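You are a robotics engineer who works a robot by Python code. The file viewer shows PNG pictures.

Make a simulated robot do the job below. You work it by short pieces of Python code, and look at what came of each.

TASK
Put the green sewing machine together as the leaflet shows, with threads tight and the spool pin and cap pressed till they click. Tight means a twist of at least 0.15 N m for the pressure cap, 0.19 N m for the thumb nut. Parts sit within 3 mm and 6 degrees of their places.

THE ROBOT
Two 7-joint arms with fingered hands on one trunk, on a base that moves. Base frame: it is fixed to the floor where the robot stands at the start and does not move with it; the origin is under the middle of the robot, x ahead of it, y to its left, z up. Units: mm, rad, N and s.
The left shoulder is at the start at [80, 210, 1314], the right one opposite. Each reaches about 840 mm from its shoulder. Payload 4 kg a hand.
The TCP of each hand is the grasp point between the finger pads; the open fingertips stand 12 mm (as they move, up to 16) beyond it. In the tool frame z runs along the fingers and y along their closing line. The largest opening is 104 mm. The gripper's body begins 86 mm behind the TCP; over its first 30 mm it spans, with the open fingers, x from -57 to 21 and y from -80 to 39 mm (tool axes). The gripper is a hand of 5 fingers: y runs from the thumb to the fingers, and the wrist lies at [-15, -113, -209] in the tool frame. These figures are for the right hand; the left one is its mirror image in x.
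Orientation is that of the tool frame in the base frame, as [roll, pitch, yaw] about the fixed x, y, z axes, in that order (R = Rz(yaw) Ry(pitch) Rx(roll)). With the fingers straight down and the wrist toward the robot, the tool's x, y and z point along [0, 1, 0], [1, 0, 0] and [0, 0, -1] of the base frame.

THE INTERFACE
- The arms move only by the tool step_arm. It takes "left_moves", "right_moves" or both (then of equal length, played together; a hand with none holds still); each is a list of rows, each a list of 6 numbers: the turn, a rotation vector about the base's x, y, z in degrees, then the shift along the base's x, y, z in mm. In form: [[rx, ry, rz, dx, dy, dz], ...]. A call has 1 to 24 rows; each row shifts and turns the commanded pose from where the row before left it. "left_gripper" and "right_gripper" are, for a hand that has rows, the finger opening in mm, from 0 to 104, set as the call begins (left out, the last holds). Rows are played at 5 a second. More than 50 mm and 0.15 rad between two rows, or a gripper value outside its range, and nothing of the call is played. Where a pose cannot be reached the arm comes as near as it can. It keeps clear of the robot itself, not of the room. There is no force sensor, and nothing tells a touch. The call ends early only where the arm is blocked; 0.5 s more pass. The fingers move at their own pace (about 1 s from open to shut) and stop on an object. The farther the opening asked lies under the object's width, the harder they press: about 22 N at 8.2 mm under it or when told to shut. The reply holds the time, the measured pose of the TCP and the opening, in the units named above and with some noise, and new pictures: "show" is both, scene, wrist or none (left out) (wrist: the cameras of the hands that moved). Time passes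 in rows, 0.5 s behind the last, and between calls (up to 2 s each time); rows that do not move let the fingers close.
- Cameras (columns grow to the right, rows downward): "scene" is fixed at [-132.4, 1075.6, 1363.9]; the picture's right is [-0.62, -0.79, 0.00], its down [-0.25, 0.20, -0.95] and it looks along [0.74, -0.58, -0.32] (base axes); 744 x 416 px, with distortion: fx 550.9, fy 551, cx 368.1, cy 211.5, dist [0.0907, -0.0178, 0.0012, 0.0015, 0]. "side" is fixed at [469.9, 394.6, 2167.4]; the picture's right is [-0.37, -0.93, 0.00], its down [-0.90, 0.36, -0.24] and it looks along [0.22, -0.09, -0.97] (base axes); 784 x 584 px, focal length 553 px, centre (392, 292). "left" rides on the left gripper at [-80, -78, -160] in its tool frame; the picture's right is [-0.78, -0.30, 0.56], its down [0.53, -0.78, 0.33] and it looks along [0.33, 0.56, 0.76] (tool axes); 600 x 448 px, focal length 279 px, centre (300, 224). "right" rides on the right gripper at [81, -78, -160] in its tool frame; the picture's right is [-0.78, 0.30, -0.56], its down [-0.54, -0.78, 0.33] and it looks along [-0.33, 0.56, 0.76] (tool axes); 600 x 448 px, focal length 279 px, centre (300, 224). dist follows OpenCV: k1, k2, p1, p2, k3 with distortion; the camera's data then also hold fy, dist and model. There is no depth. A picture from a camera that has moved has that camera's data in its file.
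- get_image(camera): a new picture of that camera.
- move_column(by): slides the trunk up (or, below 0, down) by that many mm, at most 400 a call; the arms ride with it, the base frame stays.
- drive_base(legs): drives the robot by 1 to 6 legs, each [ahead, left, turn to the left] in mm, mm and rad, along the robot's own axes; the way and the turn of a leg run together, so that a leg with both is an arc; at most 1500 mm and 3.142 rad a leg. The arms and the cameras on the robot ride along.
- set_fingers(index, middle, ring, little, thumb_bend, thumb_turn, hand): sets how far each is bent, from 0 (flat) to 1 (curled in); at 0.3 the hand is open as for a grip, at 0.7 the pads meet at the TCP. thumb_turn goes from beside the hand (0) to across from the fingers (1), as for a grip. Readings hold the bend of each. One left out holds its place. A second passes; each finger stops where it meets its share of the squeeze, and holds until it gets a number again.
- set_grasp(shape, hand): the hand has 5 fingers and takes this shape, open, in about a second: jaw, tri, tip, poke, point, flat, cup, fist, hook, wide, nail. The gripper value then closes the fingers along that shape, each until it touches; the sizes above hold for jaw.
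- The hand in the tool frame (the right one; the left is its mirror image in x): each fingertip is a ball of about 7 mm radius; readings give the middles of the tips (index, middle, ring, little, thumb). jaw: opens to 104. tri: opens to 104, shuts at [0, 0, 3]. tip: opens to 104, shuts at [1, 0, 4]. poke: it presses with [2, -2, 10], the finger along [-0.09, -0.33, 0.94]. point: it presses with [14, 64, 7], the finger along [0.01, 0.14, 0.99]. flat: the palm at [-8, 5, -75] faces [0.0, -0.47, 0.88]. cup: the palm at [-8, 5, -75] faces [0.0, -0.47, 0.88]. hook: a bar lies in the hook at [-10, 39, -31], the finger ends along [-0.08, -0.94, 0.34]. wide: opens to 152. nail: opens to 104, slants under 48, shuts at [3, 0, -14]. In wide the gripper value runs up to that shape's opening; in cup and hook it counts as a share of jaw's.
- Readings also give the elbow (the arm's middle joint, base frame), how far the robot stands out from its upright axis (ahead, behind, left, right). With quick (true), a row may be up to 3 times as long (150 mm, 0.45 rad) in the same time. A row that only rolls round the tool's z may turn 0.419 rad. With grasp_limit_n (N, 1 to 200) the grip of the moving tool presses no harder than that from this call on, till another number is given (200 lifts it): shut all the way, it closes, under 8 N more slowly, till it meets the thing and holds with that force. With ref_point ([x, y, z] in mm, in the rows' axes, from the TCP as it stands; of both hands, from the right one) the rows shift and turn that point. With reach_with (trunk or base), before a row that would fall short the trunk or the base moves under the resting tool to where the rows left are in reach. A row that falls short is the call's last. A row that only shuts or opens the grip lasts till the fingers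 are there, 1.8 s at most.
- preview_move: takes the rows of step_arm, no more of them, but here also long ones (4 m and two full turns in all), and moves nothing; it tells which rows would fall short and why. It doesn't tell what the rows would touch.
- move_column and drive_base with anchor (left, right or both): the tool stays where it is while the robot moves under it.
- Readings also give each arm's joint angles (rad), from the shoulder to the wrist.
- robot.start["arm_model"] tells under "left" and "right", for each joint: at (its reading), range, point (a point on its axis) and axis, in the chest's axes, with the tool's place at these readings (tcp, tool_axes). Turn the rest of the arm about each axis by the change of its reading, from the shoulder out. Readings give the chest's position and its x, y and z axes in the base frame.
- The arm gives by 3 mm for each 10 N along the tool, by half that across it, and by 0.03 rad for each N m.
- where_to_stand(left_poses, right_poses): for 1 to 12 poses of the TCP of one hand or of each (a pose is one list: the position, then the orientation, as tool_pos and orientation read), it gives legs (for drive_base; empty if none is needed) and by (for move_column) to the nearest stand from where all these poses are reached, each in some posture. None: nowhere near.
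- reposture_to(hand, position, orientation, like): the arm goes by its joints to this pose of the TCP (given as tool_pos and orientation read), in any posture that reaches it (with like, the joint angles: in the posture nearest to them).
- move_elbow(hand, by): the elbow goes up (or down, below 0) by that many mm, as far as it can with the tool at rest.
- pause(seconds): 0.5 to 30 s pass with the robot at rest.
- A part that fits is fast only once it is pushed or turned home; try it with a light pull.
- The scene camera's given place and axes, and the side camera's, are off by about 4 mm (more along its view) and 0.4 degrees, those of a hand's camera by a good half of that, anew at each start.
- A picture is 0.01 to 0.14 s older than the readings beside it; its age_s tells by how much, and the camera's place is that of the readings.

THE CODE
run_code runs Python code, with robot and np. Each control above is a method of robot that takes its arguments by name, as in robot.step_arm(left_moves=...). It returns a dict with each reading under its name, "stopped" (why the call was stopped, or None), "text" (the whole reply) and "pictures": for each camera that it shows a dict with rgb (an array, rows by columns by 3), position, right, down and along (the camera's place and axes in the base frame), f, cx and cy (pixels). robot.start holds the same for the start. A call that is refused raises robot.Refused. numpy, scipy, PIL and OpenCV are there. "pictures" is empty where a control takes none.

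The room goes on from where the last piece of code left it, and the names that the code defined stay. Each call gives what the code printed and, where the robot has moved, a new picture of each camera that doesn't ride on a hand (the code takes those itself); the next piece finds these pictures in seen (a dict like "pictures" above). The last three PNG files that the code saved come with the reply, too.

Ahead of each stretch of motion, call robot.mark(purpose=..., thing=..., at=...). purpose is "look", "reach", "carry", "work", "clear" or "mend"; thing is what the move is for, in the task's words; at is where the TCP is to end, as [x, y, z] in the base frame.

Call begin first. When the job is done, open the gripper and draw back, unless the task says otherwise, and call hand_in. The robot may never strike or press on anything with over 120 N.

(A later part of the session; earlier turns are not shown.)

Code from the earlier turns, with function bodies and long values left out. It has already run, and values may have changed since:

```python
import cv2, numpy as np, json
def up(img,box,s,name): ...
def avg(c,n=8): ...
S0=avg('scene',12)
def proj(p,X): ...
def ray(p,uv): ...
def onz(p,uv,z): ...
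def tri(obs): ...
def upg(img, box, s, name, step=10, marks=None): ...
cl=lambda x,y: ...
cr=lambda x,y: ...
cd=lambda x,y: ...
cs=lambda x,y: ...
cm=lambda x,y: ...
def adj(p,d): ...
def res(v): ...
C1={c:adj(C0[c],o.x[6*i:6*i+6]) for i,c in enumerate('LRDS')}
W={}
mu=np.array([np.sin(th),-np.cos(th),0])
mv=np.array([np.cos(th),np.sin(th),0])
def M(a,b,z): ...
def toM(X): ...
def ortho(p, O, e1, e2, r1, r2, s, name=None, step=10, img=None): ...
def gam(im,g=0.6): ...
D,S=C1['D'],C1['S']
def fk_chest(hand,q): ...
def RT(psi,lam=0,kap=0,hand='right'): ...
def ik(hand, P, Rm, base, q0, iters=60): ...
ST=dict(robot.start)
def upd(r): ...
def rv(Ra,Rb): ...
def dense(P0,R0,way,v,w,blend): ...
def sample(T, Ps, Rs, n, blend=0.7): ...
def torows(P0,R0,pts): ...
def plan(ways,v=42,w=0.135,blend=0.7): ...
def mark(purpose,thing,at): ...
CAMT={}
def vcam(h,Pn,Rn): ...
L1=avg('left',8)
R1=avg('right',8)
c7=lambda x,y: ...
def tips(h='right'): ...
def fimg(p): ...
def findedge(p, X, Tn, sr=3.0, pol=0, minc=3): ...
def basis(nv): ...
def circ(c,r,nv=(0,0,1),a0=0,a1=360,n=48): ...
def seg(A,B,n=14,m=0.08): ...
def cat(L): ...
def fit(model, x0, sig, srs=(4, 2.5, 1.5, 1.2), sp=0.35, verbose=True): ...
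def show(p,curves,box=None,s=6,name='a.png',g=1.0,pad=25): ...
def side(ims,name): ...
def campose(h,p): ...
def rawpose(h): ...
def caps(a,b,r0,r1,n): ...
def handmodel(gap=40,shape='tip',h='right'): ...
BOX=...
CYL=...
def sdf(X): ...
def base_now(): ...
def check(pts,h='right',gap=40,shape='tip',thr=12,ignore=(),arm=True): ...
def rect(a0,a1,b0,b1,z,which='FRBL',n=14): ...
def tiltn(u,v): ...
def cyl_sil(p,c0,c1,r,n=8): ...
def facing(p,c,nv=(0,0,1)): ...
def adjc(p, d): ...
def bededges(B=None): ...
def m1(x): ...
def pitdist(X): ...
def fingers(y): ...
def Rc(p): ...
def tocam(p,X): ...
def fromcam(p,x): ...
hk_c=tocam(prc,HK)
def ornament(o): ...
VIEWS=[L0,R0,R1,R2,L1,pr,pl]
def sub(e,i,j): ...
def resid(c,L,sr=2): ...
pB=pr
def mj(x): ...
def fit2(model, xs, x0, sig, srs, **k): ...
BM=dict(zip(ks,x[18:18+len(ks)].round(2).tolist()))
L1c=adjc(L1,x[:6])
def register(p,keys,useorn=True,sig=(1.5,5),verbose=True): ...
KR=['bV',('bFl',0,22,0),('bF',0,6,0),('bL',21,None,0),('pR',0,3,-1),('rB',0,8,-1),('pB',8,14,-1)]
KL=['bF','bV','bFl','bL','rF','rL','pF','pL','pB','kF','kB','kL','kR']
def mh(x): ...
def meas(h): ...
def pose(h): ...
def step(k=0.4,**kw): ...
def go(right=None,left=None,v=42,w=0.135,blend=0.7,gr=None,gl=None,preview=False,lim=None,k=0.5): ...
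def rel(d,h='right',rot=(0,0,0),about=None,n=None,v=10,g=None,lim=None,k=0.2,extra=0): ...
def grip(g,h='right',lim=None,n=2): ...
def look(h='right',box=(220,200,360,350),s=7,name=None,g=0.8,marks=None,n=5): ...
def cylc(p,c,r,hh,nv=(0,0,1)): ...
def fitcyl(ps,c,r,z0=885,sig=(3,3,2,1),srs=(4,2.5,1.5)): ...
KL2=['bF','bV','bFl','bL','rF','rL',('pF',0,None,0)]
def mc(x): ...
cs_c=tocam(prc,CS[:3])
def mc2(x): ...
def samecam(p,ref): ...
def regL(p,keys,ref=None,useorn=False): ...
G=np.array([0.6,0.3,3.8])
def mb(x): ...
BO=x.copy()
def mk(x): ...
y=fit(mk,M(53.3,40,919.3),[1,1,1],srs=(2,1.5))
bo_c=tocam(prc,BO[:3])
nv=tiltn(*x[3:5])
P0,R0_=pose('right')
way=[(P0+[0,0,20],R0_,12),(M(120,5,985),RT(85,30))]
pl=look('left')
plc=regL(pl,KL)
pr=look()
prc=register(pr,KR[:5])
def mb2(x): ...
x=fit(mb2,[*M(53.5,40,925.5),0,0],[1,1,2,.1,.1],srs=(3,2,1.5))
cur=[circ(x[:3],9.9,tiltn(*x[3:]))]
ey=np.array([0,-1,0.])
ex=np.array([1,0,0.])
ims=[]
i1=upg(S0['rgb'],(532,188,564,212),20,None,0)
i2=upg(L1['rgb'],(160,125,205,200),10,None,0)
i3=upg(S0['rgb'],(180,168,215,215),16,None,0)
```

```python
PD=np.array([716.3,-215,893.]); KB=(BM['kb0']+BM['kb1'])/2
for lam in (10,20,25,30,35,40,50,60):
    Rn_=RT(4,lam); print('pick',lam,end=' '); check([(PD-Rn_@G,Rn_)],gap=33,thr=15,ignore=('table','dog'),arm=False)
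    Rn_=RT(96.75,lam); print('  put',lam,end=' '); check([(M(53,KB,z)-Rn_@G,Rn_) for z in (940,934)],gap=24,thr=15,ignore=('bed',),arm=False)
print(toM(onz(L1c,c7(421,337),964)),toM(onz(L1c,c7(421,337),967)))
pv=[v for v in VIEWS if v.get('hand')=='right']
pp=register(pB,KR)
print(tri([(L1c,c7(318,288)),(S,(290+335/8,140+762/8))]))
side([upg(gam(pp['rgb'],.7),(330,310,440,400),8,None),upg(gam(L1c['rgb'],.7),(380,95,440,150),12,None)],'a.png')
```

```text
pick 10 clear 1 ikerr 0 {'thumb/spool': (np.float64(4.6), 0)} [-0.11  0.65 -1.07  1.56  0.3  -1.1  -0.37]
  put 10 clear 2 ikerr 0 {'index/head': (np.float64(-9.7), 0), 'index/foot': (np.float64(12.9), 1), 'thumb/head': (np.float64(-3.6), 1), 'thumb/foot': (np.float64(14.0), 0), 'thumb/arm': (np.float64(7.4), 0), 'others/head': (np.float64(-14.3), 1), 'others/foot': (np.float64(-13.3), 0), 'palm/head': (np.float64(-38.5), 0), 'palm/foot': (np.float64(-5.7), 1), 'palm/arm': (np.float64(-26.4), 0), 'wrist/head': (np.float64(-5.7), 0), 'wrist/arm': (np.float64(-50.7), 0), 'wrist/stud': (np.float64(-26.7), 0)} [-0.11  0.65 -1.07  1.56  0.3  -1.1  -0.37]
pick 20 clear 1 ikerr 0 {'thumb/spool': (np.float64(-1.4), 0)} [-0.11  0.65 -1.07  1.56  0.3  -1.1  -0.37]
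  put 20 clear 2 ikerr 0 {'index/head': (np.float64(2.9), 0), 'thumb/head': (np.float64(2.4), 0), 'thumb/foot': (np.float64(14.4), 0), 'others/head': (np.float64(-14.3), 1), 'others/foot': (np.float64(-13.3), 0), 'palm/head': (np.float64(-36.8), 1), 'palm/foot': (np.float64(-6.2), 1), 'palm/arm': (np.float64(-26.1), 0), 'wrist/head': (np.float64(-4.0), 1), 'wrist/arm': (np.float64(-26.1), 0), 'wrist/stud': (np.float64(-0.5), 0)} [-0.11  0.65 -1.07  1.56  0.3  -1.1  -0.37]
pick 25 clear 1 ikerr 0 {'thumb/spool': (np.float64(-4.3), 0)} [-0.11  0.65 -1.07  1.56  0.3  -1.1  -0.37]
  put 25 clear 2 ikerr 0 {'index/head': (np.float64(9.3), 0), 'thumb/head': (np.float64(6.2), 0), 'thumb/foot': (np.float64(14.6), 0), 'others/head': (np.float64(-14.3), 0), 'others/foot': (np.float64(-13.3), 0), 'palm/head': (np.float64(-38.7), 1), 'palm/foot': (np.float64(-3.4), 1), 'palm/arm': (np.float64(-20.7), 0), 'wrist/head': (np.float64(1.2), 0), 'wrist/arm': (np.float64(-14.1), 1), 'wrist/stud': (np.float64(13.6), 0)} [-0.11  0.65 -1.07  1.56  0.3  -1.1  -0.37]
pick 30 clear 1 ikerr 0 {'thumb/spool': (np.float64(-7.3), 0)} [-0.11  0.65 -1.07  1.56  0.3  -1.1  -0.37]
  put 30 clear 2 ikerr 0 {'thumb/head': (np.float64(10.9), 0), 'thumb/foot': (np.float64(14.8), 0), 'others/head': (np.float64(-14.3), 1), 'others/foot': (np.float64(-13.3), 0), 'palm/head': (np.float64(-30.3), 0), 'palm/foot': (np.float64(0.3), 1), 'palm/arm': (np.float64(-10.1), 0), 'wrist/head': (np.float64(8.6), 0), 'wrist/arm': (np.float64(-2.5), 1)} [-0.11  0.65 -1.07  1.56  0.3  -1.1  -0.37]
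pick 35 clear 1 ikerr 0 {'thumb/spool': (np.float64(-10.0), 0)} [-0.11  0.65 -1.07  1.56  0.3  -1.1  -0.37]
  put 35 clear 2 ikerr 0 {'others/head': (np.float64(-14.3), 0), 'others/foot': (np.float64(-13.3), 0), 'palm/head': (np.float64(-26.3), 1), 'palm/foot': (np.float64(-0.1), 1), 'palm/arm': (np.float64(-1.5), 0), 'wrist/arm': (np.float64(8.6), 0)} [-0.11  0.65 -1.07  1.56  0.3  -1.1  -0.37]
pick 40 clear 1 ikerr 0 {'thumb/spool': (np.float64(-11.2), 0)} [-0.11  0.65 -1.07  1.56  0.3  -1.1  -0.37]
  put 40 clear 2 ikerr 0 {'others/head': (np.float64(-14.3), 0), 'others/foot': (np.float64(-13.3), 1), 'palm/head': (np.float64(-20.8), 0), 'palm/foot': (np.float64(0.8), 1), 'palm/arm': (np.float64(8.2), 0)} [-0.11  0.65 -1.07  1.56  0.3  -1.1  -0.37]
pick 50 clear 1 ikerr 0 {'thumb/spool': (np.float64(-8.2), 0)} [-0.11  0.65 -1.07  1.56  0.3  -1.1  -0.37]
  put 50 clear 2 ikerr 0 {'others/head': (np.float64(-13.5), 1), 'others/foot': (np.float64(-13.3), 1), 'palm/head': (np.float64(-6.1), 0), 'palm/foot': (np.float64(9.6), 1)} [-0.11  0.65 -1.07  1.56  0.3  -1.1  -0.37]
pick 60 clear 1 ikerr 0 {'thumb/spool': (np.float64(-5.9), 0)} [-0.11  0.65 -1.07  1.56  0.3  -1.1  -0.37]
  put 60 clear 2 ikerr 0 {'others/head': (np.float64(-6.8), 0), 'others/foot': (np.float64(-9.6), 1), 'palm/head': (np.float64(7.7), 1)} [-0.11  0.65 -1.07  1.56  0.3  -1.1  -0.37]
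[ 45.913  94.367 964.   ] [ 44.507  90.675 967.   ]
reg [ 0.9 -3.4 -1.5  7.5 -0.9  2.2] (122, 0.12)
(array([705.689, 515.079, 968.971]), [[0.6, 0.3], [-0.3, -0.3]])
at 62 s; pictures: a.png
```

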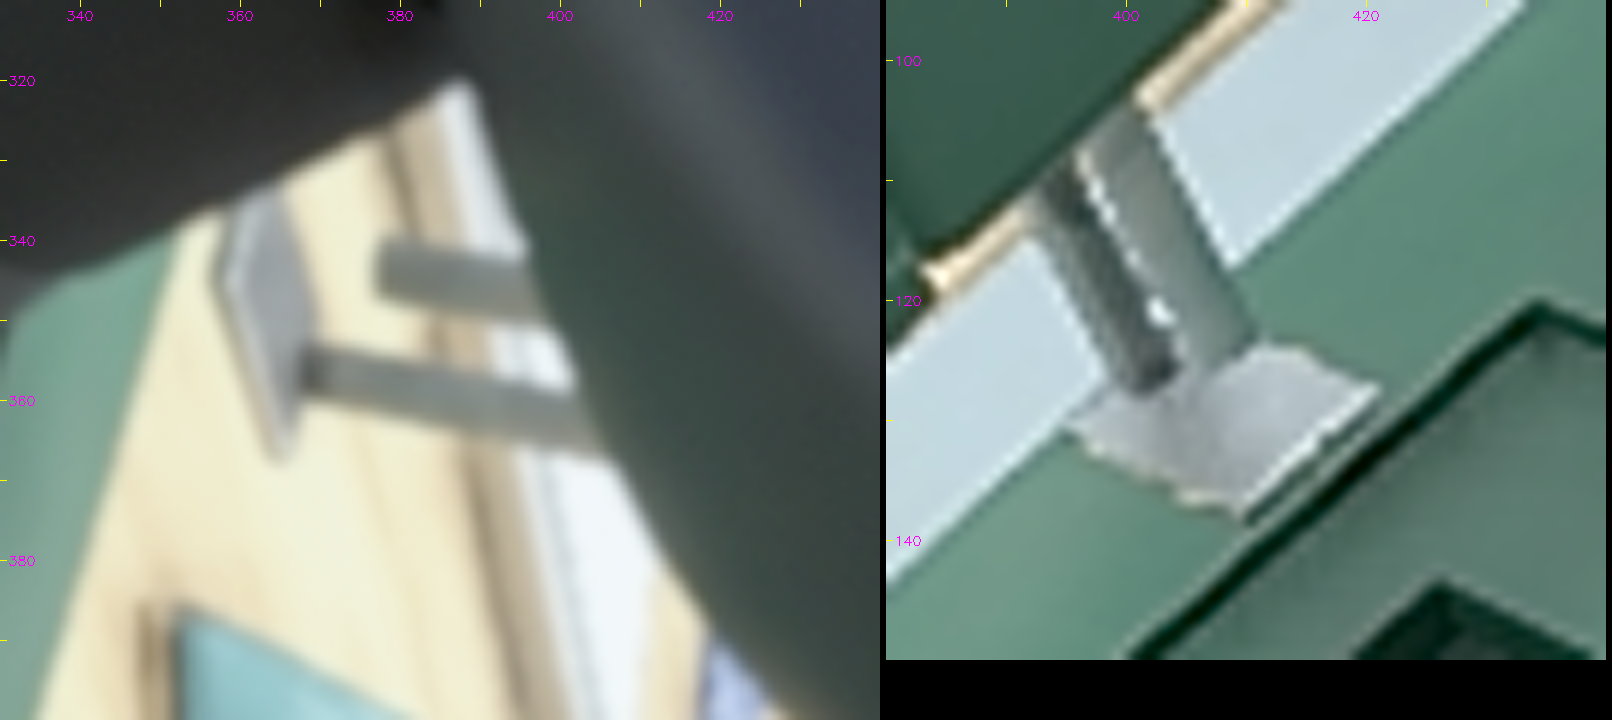

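```python
BOX['foot']=(44.5,61.5,91,121,963,969); BOX['bars']=(49.5,56.5,95,119,965,1012)
def handmodel(gap=40,shape='tip',h='right'):
    y=gap/2+7.5; P_={}
    P_['index']=caps((13,30,-68),(7,min(40+0.42*y,57),-32),12,10,5)+caps((7,min(40+0.42*y,57),-32),(3,min(y+14,58),-12),10,9,4)+caps((3,min(y+14,58),-12),(1,y,4),9,7,4)
    P_['thumb']=caps((8,-42,-95),(6,-38-0.3*y,-55),20,15,4)+caps((6,-38-0.3*y,-55),(2,-min(y+14,60),-18),13,10,5)+caps((2,-min(y+14,60),-18),(0,-y,4),10,7,4)
    L=[]
    for x,dz in ((-8,0),(-27,-3),(-46,-9)):
        yy=59 if shape=='open' else y
        if shape in('tip','nail') or (shape=='tri' and x<-10): L+=caps((x,30,-68+dz),(x,29,-24+dz),12,10,6)+caps((x,29,-24+dz),(x,5,-26+dz),10,9,4)+caps((x,5,-26+dz),(x,-6,-48+dz),9,7,3)
        else: L+=caps((x,30,-68+dz),(x,min(40+0.42*yy,57),-32+dz),12,10,6)+caps((x,min(40+0.42*yy,57),-32+dz),(x,yy,4+dz*2),10,7,5)
    P_['others']=L
    P_['palm']=sum([caps((x,22,-74),(x*0.6-6,-50,-118),16,24,7) for x in (7,-17,-41)],[])
    P_['wrist']=caps((-15,-60,-138),(-15,-113,-209),40,52,4)
    c,A=CAMT['right']; P_['camera']=[np.r_[c-10*A[:,2],24]]+caps((20,-85,-175),c-15*A[:,2],10,10,4)
    out={k:np.array(v) for k,v in P_.items()}
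    if h=='left':
        for v in out.values(): v[:,0]*=-1
    return out
def minclear(Pn,Rn,gap,shape,ignore=(),h='right',tipskip=6):
    best=(99,'')
    for k,v in handmodel(gap,shape,h).items():
        X=Pn+v[:,:3]@Rn.T
        for ob,d in sdf(X).items():
            if ob in ignore: continue
            d=d-v[:,3]
            if ob in('table','bed','base') and k in('index','thumb'): d=d[:-tipskip]
            if d.min()<best[0]: best=(round(float(d.min()),1),k+'/'+ob)
    return best
BOX['table']=(-520,800,-95,335,700,881); BOX['tray']=None; BOX.pop('tray')
rows=[]
for f1 in (4,94,-86):
  for d in (-30,-20,-10,0,10,20,30):
    for lam in (30,40,45,50,55,60):
      Rn_=RT(f1+d,lam); a=minclear(PD-Rn_@G,Rn_,33,'tip',('dog',))
      for f2 in ((96.75,) if f1==4 else (6.75,)):
        Rq=RT(f2+d,lam)
        for sh in ('tip','open'):
          b=min(minclear(M(53,KB,z)-Rq@G,Rq,24,sh) for z in (941,934)); rows.append((min(a[0],b[0]),f1,d,lam,sh,a,b))
rows.sort(reverse=True)
for r_ in rows[:14]: print(r_)
print([r_ for r_ in rows if r_[4]=='tip'][:4])
```

```text
(1.6, 4, -10, 60, 'open', (1.6, 'camera/table'), (2.9, 'others/head'))
(-1.4, -86, 0, 60, 'open', (1.6, 'camera/table'), (-1.4, 'palm/head'))
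(-1.9, 4, -20, 60, 'open', (1.6, 'camera/table'), (-1.9, 'palm/head'))
(-3.4, 4, -10, 55, 'open', (2.1, 'thumb/spool'), (-3.4, 'palm/head'))
(-3.9, -86, -20, 60, 'open', (1.6, 'camera/table'), (-3.9, 'palm/head'))
(-5.0, -86, 10, 55, 'open', (2.2, 'camera/wheel'), (-5.0, 'palm/head'))
(-5.0, -86, -10, 60, 'open', (1.6, 'camera/table'), (-5.0, 'palm/head'))
(-5.6, 4, 0, 60, 'open', (-5.6, 'thumb/spool'), (2.9, 'others/head'))
(-6.5, 4, 0, 55, 'open', (-6.5, 'thumb/spool'), (-1.5, 'others/head'))
(-7.0, 4, -20, 60, 'tip', (1.6, 'camera/table'), (-7.0, 'others/head'))
(-8.1, -86, 0, 55, 'open', (14.1, 'thumb/pcap'), (-8.1, 'palm/head'))
(-8.2, 4, 0, 50, 'open', (-8.2, 'thumb/spool'), (-6.9, 'others/head'))
(-8.6, 4, -20, 55, 'open', (9.0, 'thumb/spool'), (-8.6, 'palm/head'))
(-8.6, -86, -20, 55, 'open', (10.6, 'thumb/pcap'), (-8.6, 'palm/head'))
[(-7.0, 4, -20, 60, 'tip', (1.6, 'camera/table'), (-7.0, 'others/head')), (-8.8, -86, 0, 60, 'tip', (1.6, 'camera/table'), (-8.8, 'others/head')), (-8.8, -86, -10, 60, 'tip', (1.6, 'camera/table'), (-8.8, 'others/head')), (-8.8, -86, -20, 60, 'tip', (1.6, 'camera/table'), (-8.8, 'others/head'))]
at 62 s; pictures: none, as the robot has not moved
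```

```python
def drawhand(p,Pn,Rn,gap,shape,box,s,g=0.7,h='right',parts=None):
    im=upg(gam(p['rgb'],g),box,s,None)
    for k,v in handmodel(gap,shape,h).items():
        if parts and k not in parts: continue
        X=Pn+v[:,:3]@Rn.T; u=proj(p,X); d=(X-p['position'])@p['along']
        for uu,dd,r_ in zip(u,d,v[:,3]):
            if dd>30: cv2.circle(im,(int((uu[0]-box[0])*s),int((uu[1]-box[1])*s)),int(r_*p['f']/dd*s),{'others':(255,255,0),'palm':(0,255,255)}.get(k,(255,0,255)),1)
    return im
Pn,Rn=pose('right'); sc=samecam(avg('scene',5),C1['S']); sc['dist']=S0['dist']; sd=samecam(avg('side',5),C1['D'])
side([drawhand(plc,Pn,Rn,27,'tip',(400,0,600,160),4),drawhand(sc,Pn,Rn,27,'tip',(370,170,450,250),8)],'a.png')
side([drawhand(sd,Pn,Rn,27,'tip',(330,345,440,440),7),drawhand(prc,Pn,Rn,27,'tip',(240,160,420,360),4,parts=('index','others','thumb'))],'b.png')
rows=[]
for f1,f2s in ((94,(6.75,)),(-86,(6.75,)),(4,(96.75,-83.25))):
  for d in (-30,-20,-10,0,10,20,30):
    for lam in (-20,-25,-30,-35,-40,-45):
      Rn_=RT(f1+d,lam); a=minclear(PD-Rn_@G,Rn_,33,'tip',('dog',))
      for f2 in f2s:
        Rq=RT(f2+d,lam); b=min(minclear(M(53,KB,z)-Rq@G,Rq,24,'tip') for z in (941,935)); rows.append((min(a[0],b[0]),f1,f2,d,lam,a,b))
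rows.sort(reverse=True)
for r_ in rows[:12]: print(r_)
```

```text
(-2.1, 94, 6.75, -10, -35, (5.4, 'others/table'), (-2.1, 'others/bed'))
(-2.1, 94, 6.75, -20, -35, (5.4, 'others/table'), (-2.1, 'others/bed'))
(-2.1, 94, 6.75, -30, -35, (5.4, 'others/table'), (-2.1, 'others/bed'))
(-2.1, 4, -83.25, -10, -35, (16.2, 'others/table'), (-2.1, 'others/bed'))
(-2.1, 4, -83.25, -20, -35, (15.7, 'thumb/spool'), (-2.1, 'others/bed'))
(-2.1, 4, -83.25, -30, -35, (10.0, 'thumb/spool'), (-2.1, 'others/bed'))
(-2.5, 4, -83.25, -20, -30, (14.8, 'thumb/spool'), (-2.5, 'palm/head'))
(-2.6, 4, -83.25, 0, -35, (14.1, 'others/table'), (-2.6, 'index/head'))
(-3.5, -86, 6.75, -10, -35, (-3.5, 'others/spool'), (-2.1, 'others/bed'))
(-3.6, 4, -83.25, 10, -35, (12.2, 'others/table'), (-3.6, 'palm/head'))
(-4.5, 94, 6.75, 0, -35, (5.4, 'others/table'), (-4.5, 'index/head'))
(-4.5, -86, 6.75, 0, -35, (5.4, 'others/table'), (-4.5, 'index/head'))
at 62 s; pictures: a.png, b.png
```

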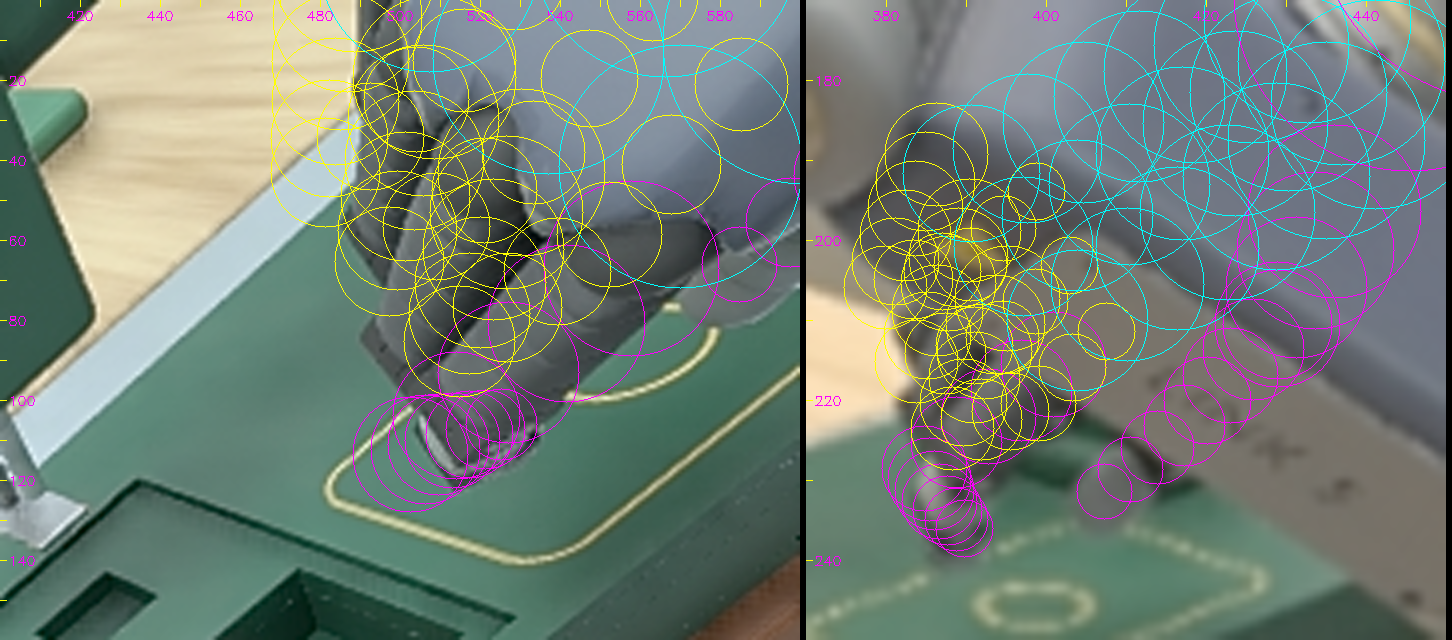

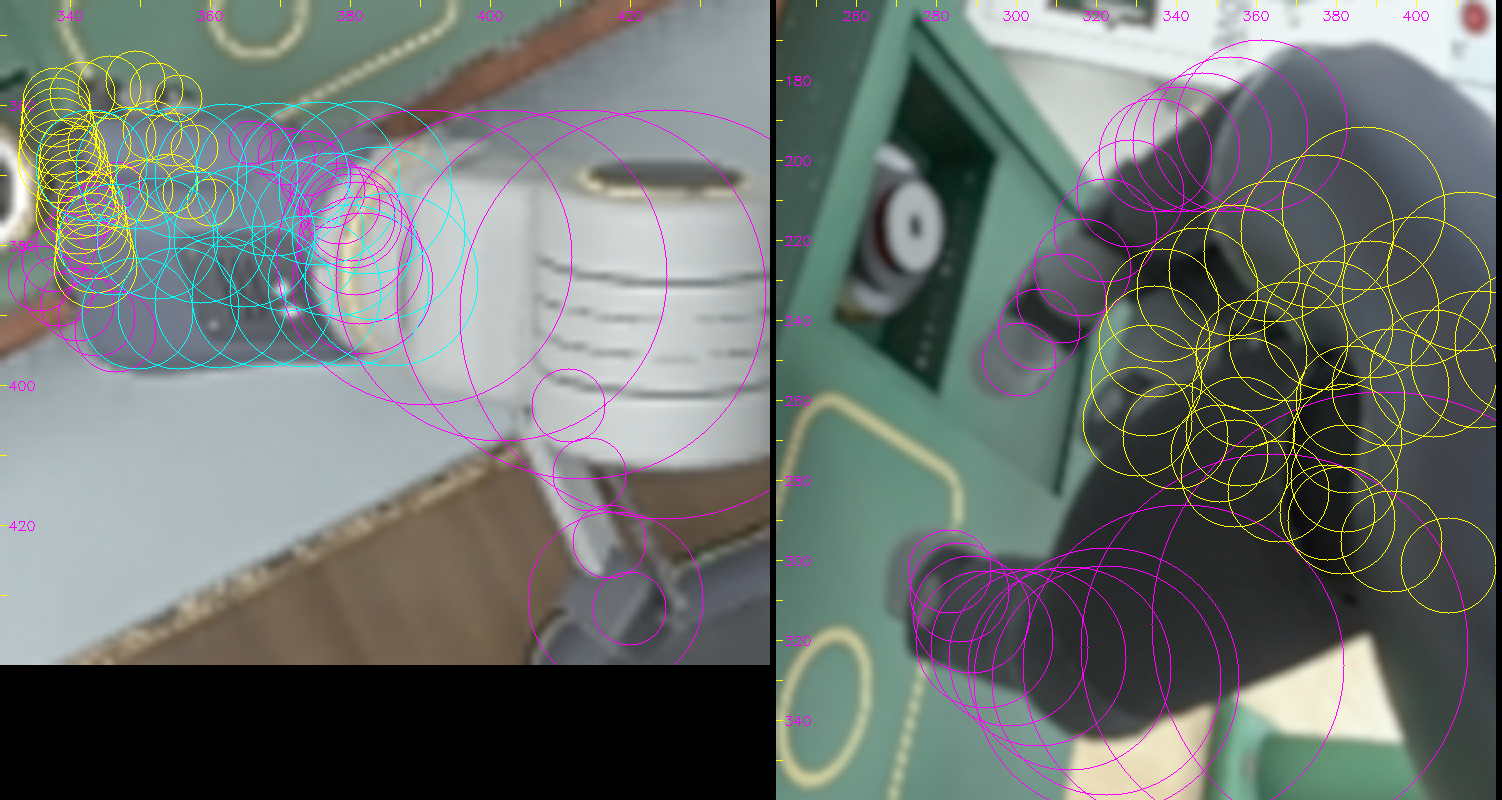

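```python
c,A=CAMT['right']; tc=dict(position=c,right=A[:,0],down=A[:,1],along=A[:,2],f=278.8,cx=300.,cy=224.)
def onx(uv,x): d=ray(tc,uv); return c+d*(x-c[0])/d[0]
print(tips(),ST['right_bend'])
big=avg('right',12)
upg(gam(big['rgb'],0.45),(255,160,405,360),7,'a.png',marks=proj(tc,tips()))
v=[v for v in VIEWS if v.get('hand')=='left']
side([upg(gam(v[i]['rgb'],0.6),(380,0,600,215),4,None) for i in (2,-1)],'b.png');
```

```text
[[ -0.2  20.7   4.7]
 [ -8.3  -3.5 -47. ]
 [-24.5  -6.6 -55.5]
 [-36.   -7.9 -62.3]
 [ -0.2 -22.2   3. ]] [0.59, 0.93, 0.95, 0.96, 0.59, 1.0]
at 62 s; pictures: a.png, b.png
```

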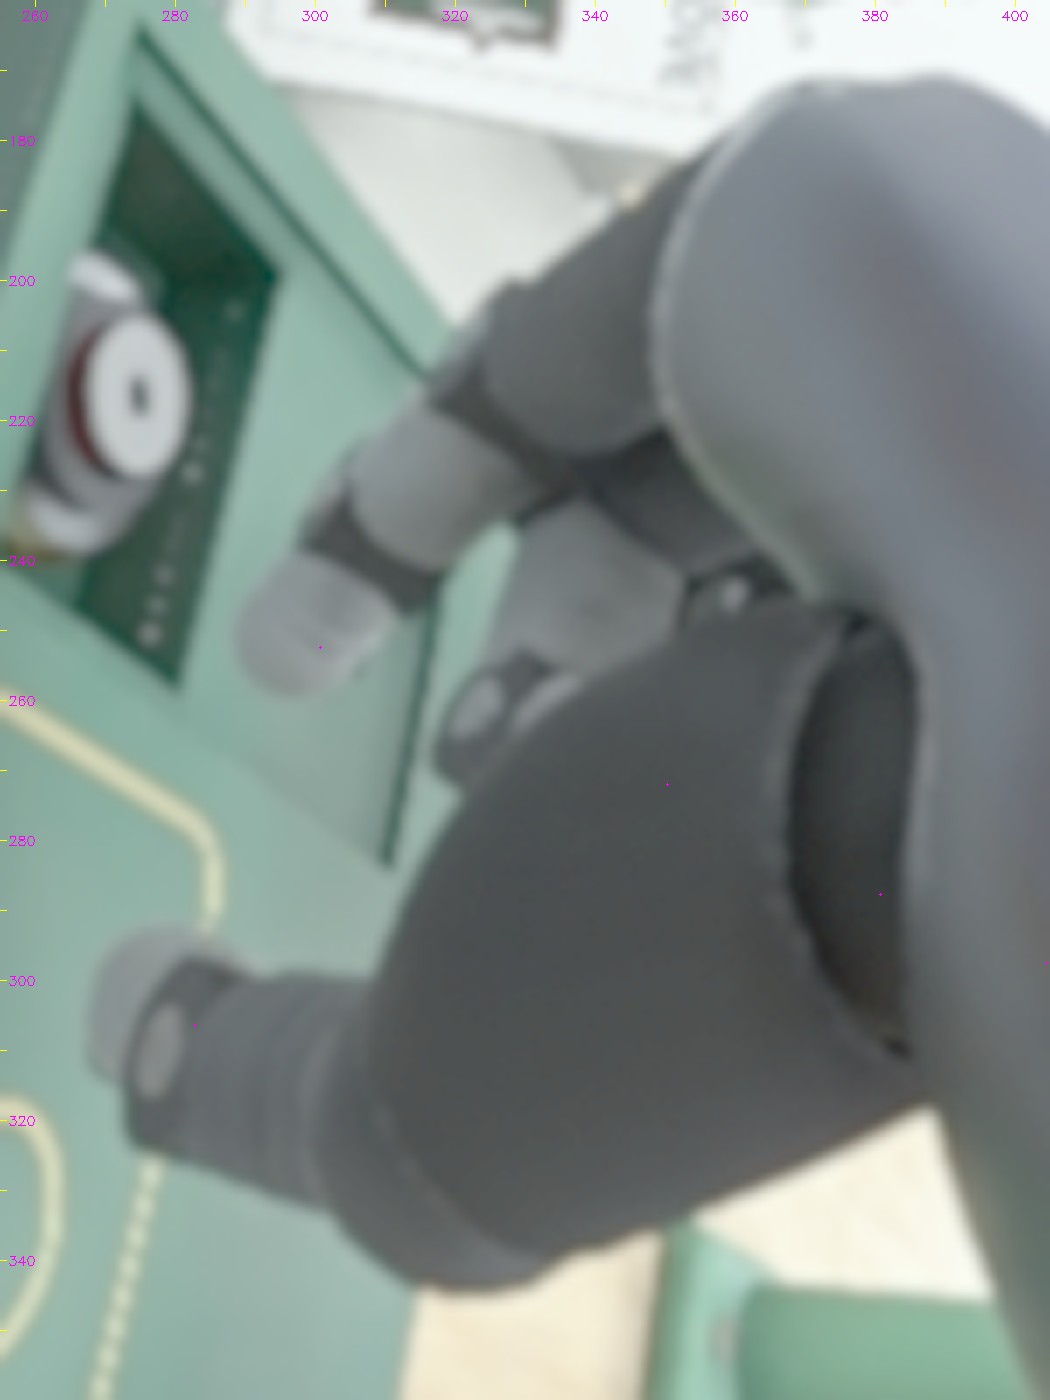

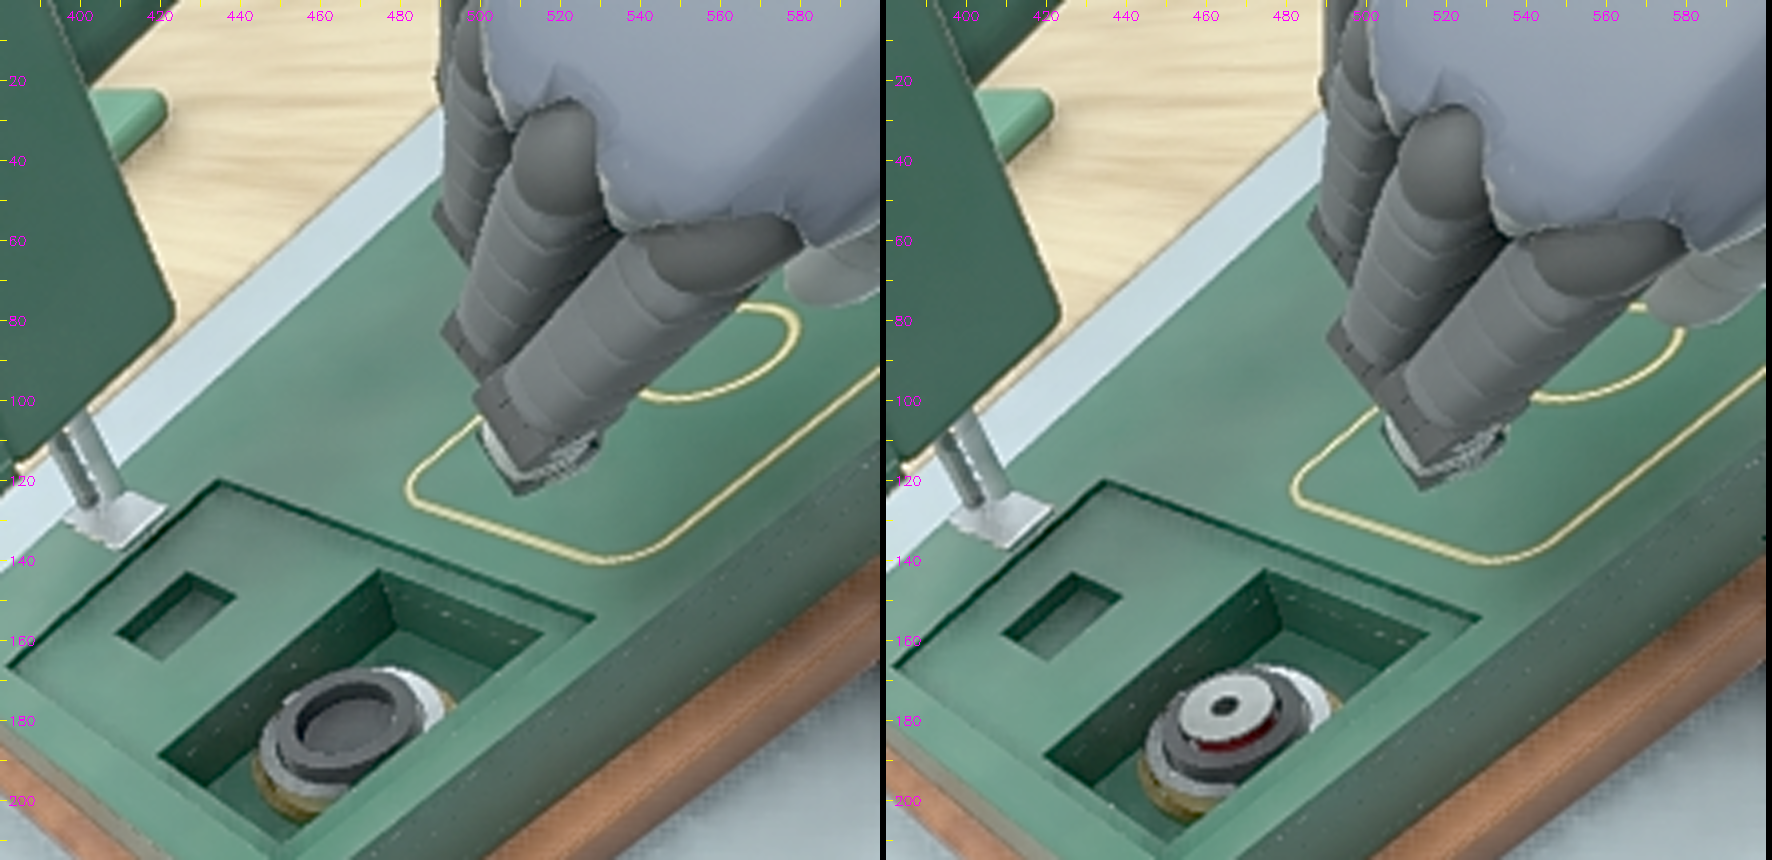

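```python
print('mid DIP',onx((323.5,261),-1),'disc?',onx((360,245),-18),onx((360,245),1),'idx DIP',onx((302,232),10),'idx PIP',onx((323,208),14),'thumb IP',onx((278,310),12))
Pn,Rn=campose('right',prc)
lt=dict(position=Rn.T@(plc['position']-Pn),right=Rn.T@plc['right'],down=Rn.T@plc['down'],along=Rn.T@plc['along'],f=278.8,cx=300.,cy=224.)
def onx2(uv,x): d=ray(lt,uv); return lt['position']+d*(x-lt['position'][0])/d[0]
print(lt['position'])
print('idx PIP back',onx2((510,108),6),'mid PIP back',onx2((497,89),-7),'ring PIP back',onx2((491,61),-25),'idx knuckle',onx2((562,61),13),'mid knuckle',onx2((521,40),-6.5))
```

```text
mid DIP [ -1.      4.678 -28.15 ] disc? [-18.     24.059 -38.306] [  1.      4.315 -61.78 ] idx DIP [10.    28.455 -7.017] idx PIP [ 14.     35.217 -33.368] thumb IP [ 12.    -32.385 -17.544]
[  74.276  136.282 -254.012]
idx PIP back [  6.     45.161 -31.382] mid PIP back [ -7.     46.946 -41.21 ] ring PIP back [-25.     39.475 -43.904] idx knuckle [ 13.     32.055 -73.673] mid knuckle [ -6.5    41.611 -82.397]
at 62 s; pictures: none, as the robot has not moved
```

```python
def handmodel(gap=40,shape='tip',h='right'):
    y=gap/2+7.5; P_={}; pip=(7,min(27+0.5*y,54),-31); dip=(3,min(y+9,58),-11)
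    P_['index']=caps((13,26,-68),pip,11.5,9.5,5)+caps(pip,dip,9.5,8.5,4)+caps(dip,(0.5,y,4),8.5,7,4)
    ip=(2,-min(y+11,62),-17); mp=(5,-38-0.3*y,-52)
    P_['thumb']=caps((8,-42,-95),mp,19,14,4)+caps(mp,ip,12,10,5)+caps(ip,(0,-y,3.5),10,8,4)
    L=[]
    for K,PI,DI,TI,xo in (((-6.5,29,-66),(-7,29,-26),(-8,5,-29),(-8,-4,-47),(-11,4)),((-26,26,-69),(-25,24,-32),(-25,2,-36),(-25,-7,-55),(-28,0)),((-46,19,-75),(-41,20,-38),(-38,0,-43),(-36,-8,-62),(-43,-17))):
        yy=59 if shape=='open' else y
        if shape in('tip','nail') or (shape=='tri' and K[0]<-10): L+=caps(K,PI,11.5,9.5,6)+caps(PI,DI,9.5,8.5,4)+caps(DI,TI,8.5,7,3)
        else:
            PI=((K[0]+xo[0])/2,min(27+0.5*yy,54),-33+xo[1]*0.6); L+=caps(K,PI,11.5,9.5,6)+caps(PI,(xo[0],yy,xo[1]),9.5,7,5)
    P_['others']=L
    P_['palm']=sum([caps((x,y0,z0),(x*0.6-6,-50,-118),15,23,7) for x,y0,z0 in ((9,18,-75),(-17,20,-74),(-43,12,-80))],[])
    P_['wrist']=caps((-15,-62,-140),(-15,-113,-209),38,50,4)
    c,A=CAMT['right']; P_['camera']=[np.r_[c-8*A[:,2],22]]+caps((20,-85,-175),c-15*A[:,2],10,10,4)
    out={k:np.array(v) for k,v in P_.items()}
    if h=='left':
        for v in out.values(): v[:,0]*=-1
    return out
BOX['head']=(29,78,79.5,126,1010,1121); BOX['rails']=(21,29,79.5,126,1010,1105)
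CYL['felt']=[701.8,-134.7,15,885,895]; CYL['disc1']=[751.5,-140.4,14,885,895]
def trayclear(Pn,Rn,gap,shape,parts=('others','palm','camera')):
    hm=handmodel(gap,shape); return min(round(float(((Pn+hm[k][:,:3]@Rn.T)[:,2]-hm[k][:,3]).min()-885),1) for k in parts)
rows=[]
for f1 in (94,-86):
  for d in (-20,-10,0,10):
    for lam in (-26,-30,-34,-38,-42):
      for o in (0,5):
        Rn_=RT(f1+d,lam); xd=RT(f1,0)[:,0]; Pn=PD-o*xd-Rn_@G; a=minclear(Pn,Rn_,30,'tip',('dog',)); t=trayclear(Pn,Rn_,30,'tip')
        Rq=RT(6.75+d,lam); b=min(minclear(M(53+o,KB,z)-Rq@G,Rq,22,'tip') for z in (939,934.5)); rows.append((min(a[0],b[0],t),f1,d,lam,o,a,t,b))
rows.sort(reverse=True)
for r_ in rows[:12]: print(r_)
```

```text
(5.5, 94, -20, -34, 5, (13.9, 'others/table'), 9.9, (5.5, 'palm/head'))
(3.1, 94, -10, -34, 5, (13.9, 'others/table'), 9.9, (3.1, 'index/head'))
(1.8, 94, 0, -38, 5, (4.1, 'others/pcap'), 5.8, (1.8, 'others/bed'))
(1.8, 94, -10, -38, 5, (9.8, 'others/table'), 5.8, (1.8, 'others/bed'))
(1.8, 94, -10, -38, 0, (9.8, 'others/table'), 5.8, (1.8, 'others/bed'))
(1.8, 94, -20, -38, 5, (9.8, 'others/table'), 5.8, (1.8, 'others/bed'))
(1.8, 94, -20, -38, 0, (9.8, 'others/table'), 5.8, (1.8, 'others/bed'))
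(1.0, -86, 0, -38, 5, (1.0, 'thumb/spool'), 5.8, (1.8, 'others/bed'))
(0.5, 94, -20, -34, 0, (13.9, 'others/table'), 9.9, (0.5, 'palm/head'))
(0.2, 94, 0, -38, 0, (7.5, 'others/pcap'), 5.8, (0.2, 'index/head'))
(0.2, 94, -20, -30, 5, (17.9, 'others/table'), 13.9, (0.2, 'palm/head'))
(0.2, -86, 0, -38, 0, (4.9, 'thumb/spool'), 5.8, (0.2, 'index/head'))
at 62 s; pictures: none, as the robot has not moved
```

```python
for d in (-15,-10,-5,0):
    for lam in (0,-10,-15,-20,-25,-30,-35):
        Rn_=RT(-86+d,lam); Pn=PD-5*RT(-86,0)[:,0]-Rn_@G
        q,e,el=ik('right',Pn,Rn_,base_now(),ST['right_joint angles'])
        print(d,lam,minclear(Pn,Rn_,30,'tip',('dog','table')),round(e,3),q.round(2))
    print('   put',[ (lam,min(minclear(M(58,KB,z)-RT(6.75+d,lam)@G,RT(6.75+d,lam),22,'tip') for z in (939,934.5))) for lam in (-30,-34,-36,-38)])
```

```text
-15 0 (10.4, 'others/spool') 0.543 [ 0.67  1.58 -2.57  1.46  1.01 -1.08 -3.  ]
-15 -10 (3.7, 'others/spool') 0.392 [ 0.7   1.56 -2.57  1.43  0.93 -1.05 -3.  ]
-15 -15 (-0.7, 'others/spool') 0.315 [ 0.71  1.55 -2.57  1.41  0.89 -1.04 -3.  ]
-15 -20 (-4.1, 'others/spool') 0.237 [ 0.73  1.54 -2.57  1.39  0.84 -1.03 -3.  ]
-15 -25 (-5.8, 'others/spool') 0.158 [ 0.74  1.53 -2.57  1.37  0.79 -1.02 -3.  ]
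-15 -30 (-9.3, 'others/spool') 0.079 [ 0.76  1.51 -2.57  1.35  0.75 -1.02 -3.  ]
-15 -35 (-10.6, 'others/spool') 0.0 [ 0.77  1.49 -2.57  1.34  0.69 -1.01 -3.  ]
   put [(-30, (-0.2, 'index/head')), (-34, (4.7, 'index/head')), (-36, (3.9, 'others/bed')), (-38, (1.8, 'others/bed'))]
-10 0 (12.5, 'others/spool') 0.561 [ 0.68  1.58 -2.57  1.49  0.93 -1.06 -3.  ]
-10 -10 (6.4, 'others/spool') 0.41 [ 0.72  1.57 -2.57  1.46  0.84 -1.03 -3.  ]
-10 -15 (2.3, 'others/spool') 0.332 [ 0.74  1.55 -2.57  1.44  0.79 -1.01 -3.  ]
-10 -20 (-0.1, 'others/spool') 0.254 [ 0.76  1.54 -2.57  1.42  0.74 -1.   -3.  ]
-10 -25 (-3.2, 'others/spool') 0.174 [ 0.78  1.53 -2.57  1.4   0.69 -0.99 -3.  ]
-10 -30 (-5.1, 'others/spool') 0.093 [ 0.8   1.51 -2.57  1.39  0.64 -0.98 -3.  ]
-10 -35 (-4.7, 'others/spool') 0.01 [ 0.82  1.49 -2.57  1.37  0.58 -0.97 -3.  ]
   put [(-30, (-1.9, 'index/head')), (-34, (3.1, 'index/head')), (-36, (3.9, 'others/bed')), (-38, (1.8, 'others/bed'))]
-5 0 (14.9, 'others/spool') 0.0 [ 0.55  0.68 -0.44  0.99 -0.36 -1.52  1.41]
-5 -10 (9.1, 'others/spool') 0.0 [ 0.55  0.54 -0.33  1.16 -0.44 -1.39  1.43]
-5 -15 (5.9, 'others/spool') 0.0 [ 0.58  0.48 -0.33  1.22 -0.44 -1.31  1.46]
-5 -20 (4.3, 'others/spool') 0.0 [ 0.65  0.43 -0.39  1.28 -0.42 -1.24  1.51]
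-5 -25 (0.9, 'others/spool') 0.0 [ 0.67  0.37 -0.38  1.33 -0.43 -1.15  1.54]
-5 -30 (0.5, 'others/spool') 0.0 [ 0.71  0.31 -0.39  1.36 -0.44 -1.05  1.58]
-5 -35 (1.2, 'others/spool') 0.0 [ 0.8   0.27 -0.48  1.39 -0.44 -0.95  1.65]
   put [(-30, (-3.7, 'index/head')), (-34, (1.3, 'index/head')), (-36, (3.9, 'index/head')), (-38, (1.8, 'others/bed'))]
0 0 (17.7, 'others/spool') 0.0 [ 0.58  0.65 -0.47  1.04 -0.35 -1.48  1.33]
0 -10 (12.3, 'others/spool') 0.0 [ 0.58  0.52 -0.33  1.19 -0.41 -1.34  1.34]
0 -15 (9.9, 'others/spool') 0.0 [ 0.62  0.46 -0.35  1.26 -0.39 -1.26  1.36]
0 -20 (8.0, 'others/spool') 0.0 [ 0.69  0.41 -0.4   1.31 -0.37 -1.19  1.4 ]
0 -25 (6.0, 'others/spool') 0.0 [ 0.71  0.35 -0.39  1.35 -0.37 -1.09  1.42]
0 -30 (6.2, 'others/spool') 0.0 [ 0.81  0.31 -0.48  1.38 -0.35 -1.    1.48]
0 -35 (3.7, 'thumb/spool') 0.0 [ 0.82  0.25 -0.45  1.4  -0.36 -0.89  1.49]
   put [(-30, (-5.5, 'index/head')), (-34, (-0.5, 'index/head')), (-36, (2.0, 'index/head')), (-38, (1.8, 'others/bed'))]
at 62 s; pictures: none, as the robot has not moved
```

```python
Rg=RT(-88,-35); PDg=PD-6*RT(-86,0)[:,0]+[0,0,1]
way=[(np.array([600,200,1030.]),RT(25,10)),(np.array([700,-100,1030.]),RT(-55,-20)),(PDg+[14,0,95]-Rg@G,Rg),(PDg+[10,0,32]-Rg@G,Rg,25)]
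check(plan({'right':way})['right'],gap=30,thr=25,ignore=('table','dog')); go(right=way,preview=True)
mark('reach','feed dog',PDg-Rg@G); go(right=way,gr=29)
pr=look(name='a.png',box=(200,190,380,390),s=6)
ortho(pr,np.array([0,0,892.]),ey,ex,(170,260),(670,760),9,'b.png',img=gam(pr['rgb'],0.8));
```

```text
clear 28 ikerr 0.0 {'others/spool': (np.float64(13.3), 27)} [ 0.63  0.29 -0.25  1.45 -0.38 -1.    1.47]
28 every row is in reach
right 
right n 28 at [ 715.2 -215.   928.2] err [-2.4  0.3 -0.6] [-0.08  0.    0.25] gap 27.9 q [ 0.62  0.28 -0.23  1.47 -0.38 -1.    1.46] elb [ 305.   -1. 1020.]
at 69 s; pictures: scene, side, a.png, b.png
```

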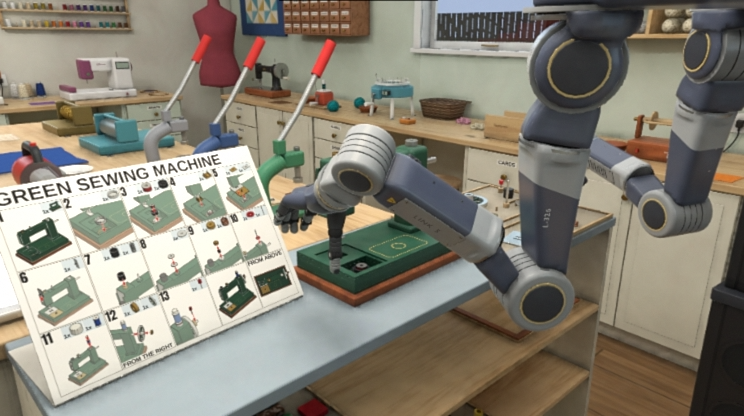

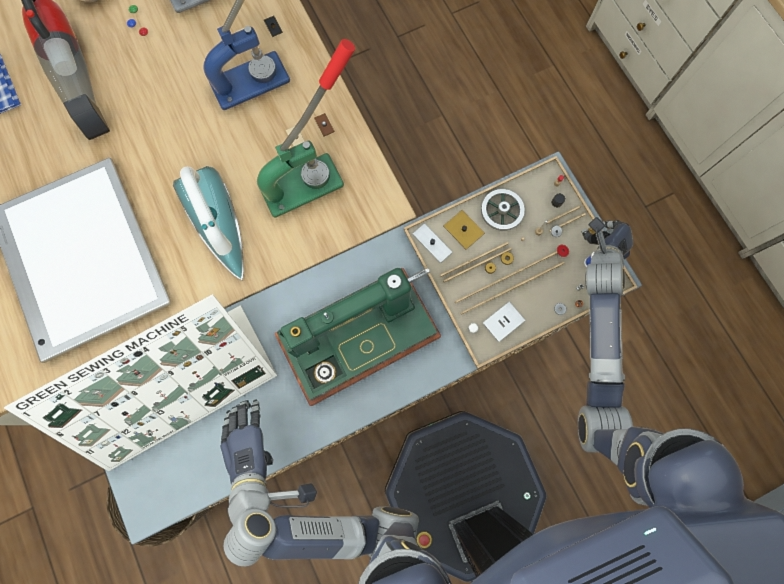

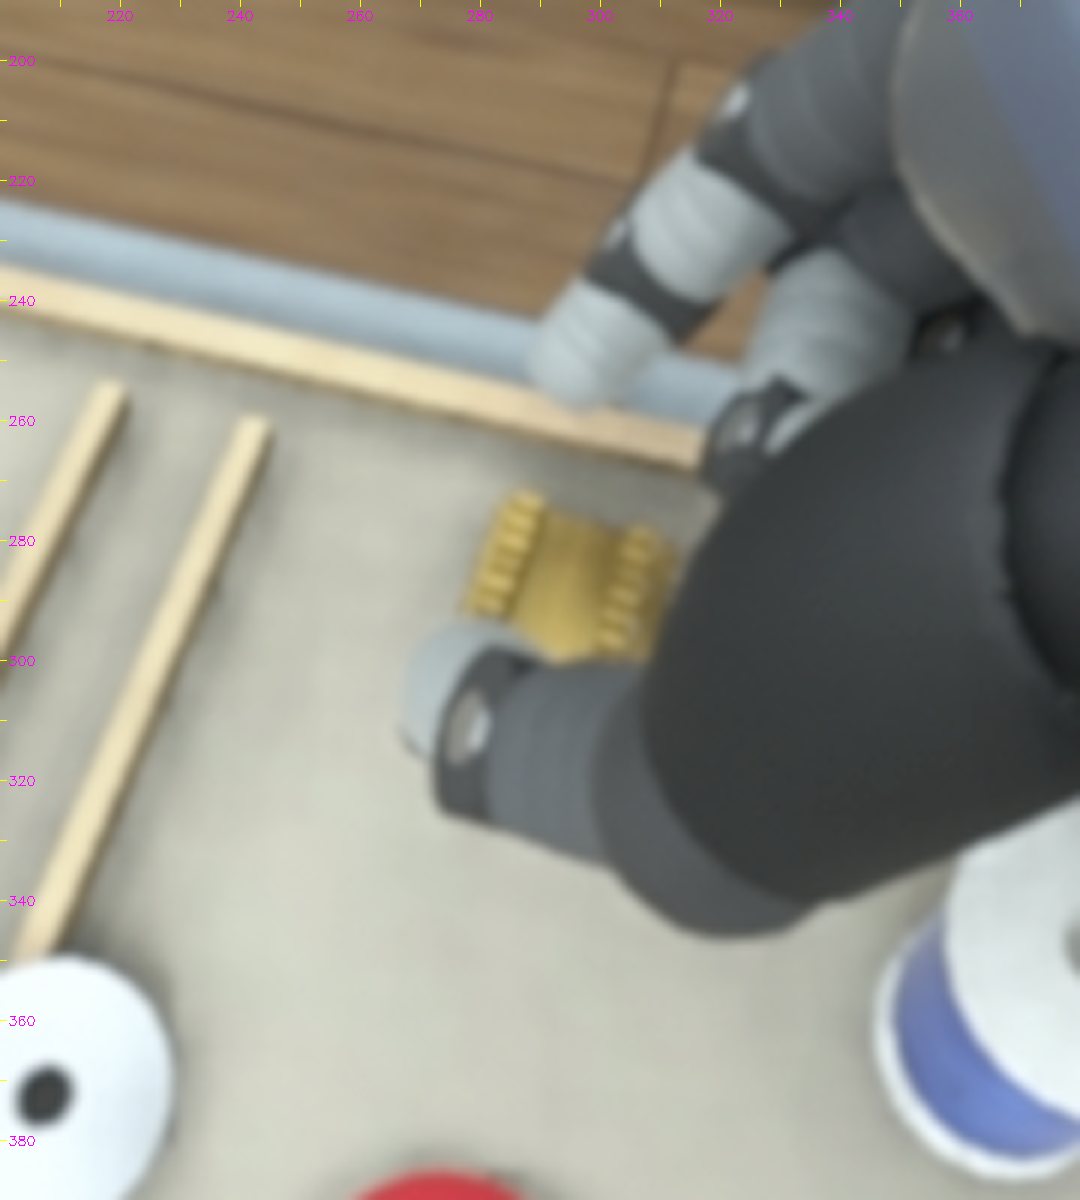

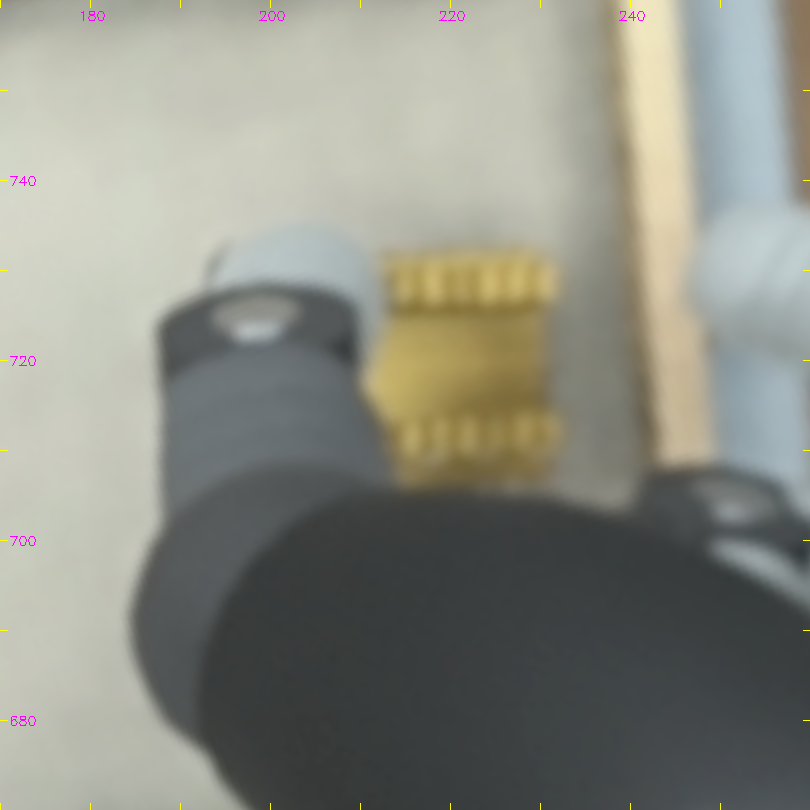

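```python
c,A=CAMT['right']; print([ (c+A@v).round(1) for v in (hk_c,cs_c,bo_c)])
G=np.array([0.6,1.1,3.8])
Rg=RT(-91,-35); PDg=np.array([712.6,-219.9,894.0])
go(right=[(PDg+[2,0,12]-Rg@G,Rg),(PDg-Rg@G,Rg,8)],v=14,gr=24)
p0=look(name='a.png',box=(240,220,420,400),s=5)
print(tips())
```

```text
[array([ 1. , -0.3,  4.4]), array([0.8, 1. , 3. ]), array([0.2, 1.7, 4.9])]
right n 5 at [ 709.8 -219.4  900.9] err [-0.2 -0.7  4.1] [-0.31 -0.05 -0.07] gap 22.3 q [ 0.6   0.26 -0.22  1.39 -0.47 -0.94  1.58] elb [ 300.    7. 1020.]
[[  0.6  17.4   4.4]
 [ -8.3  -3.5 -47. ]
 [-24.7  -6.8 -56. ]
 [-37.   -8.5 -61.4]
 [  0.1 -19.6   2.5]]
at 70 s; pictures: scene, side, a.png
```

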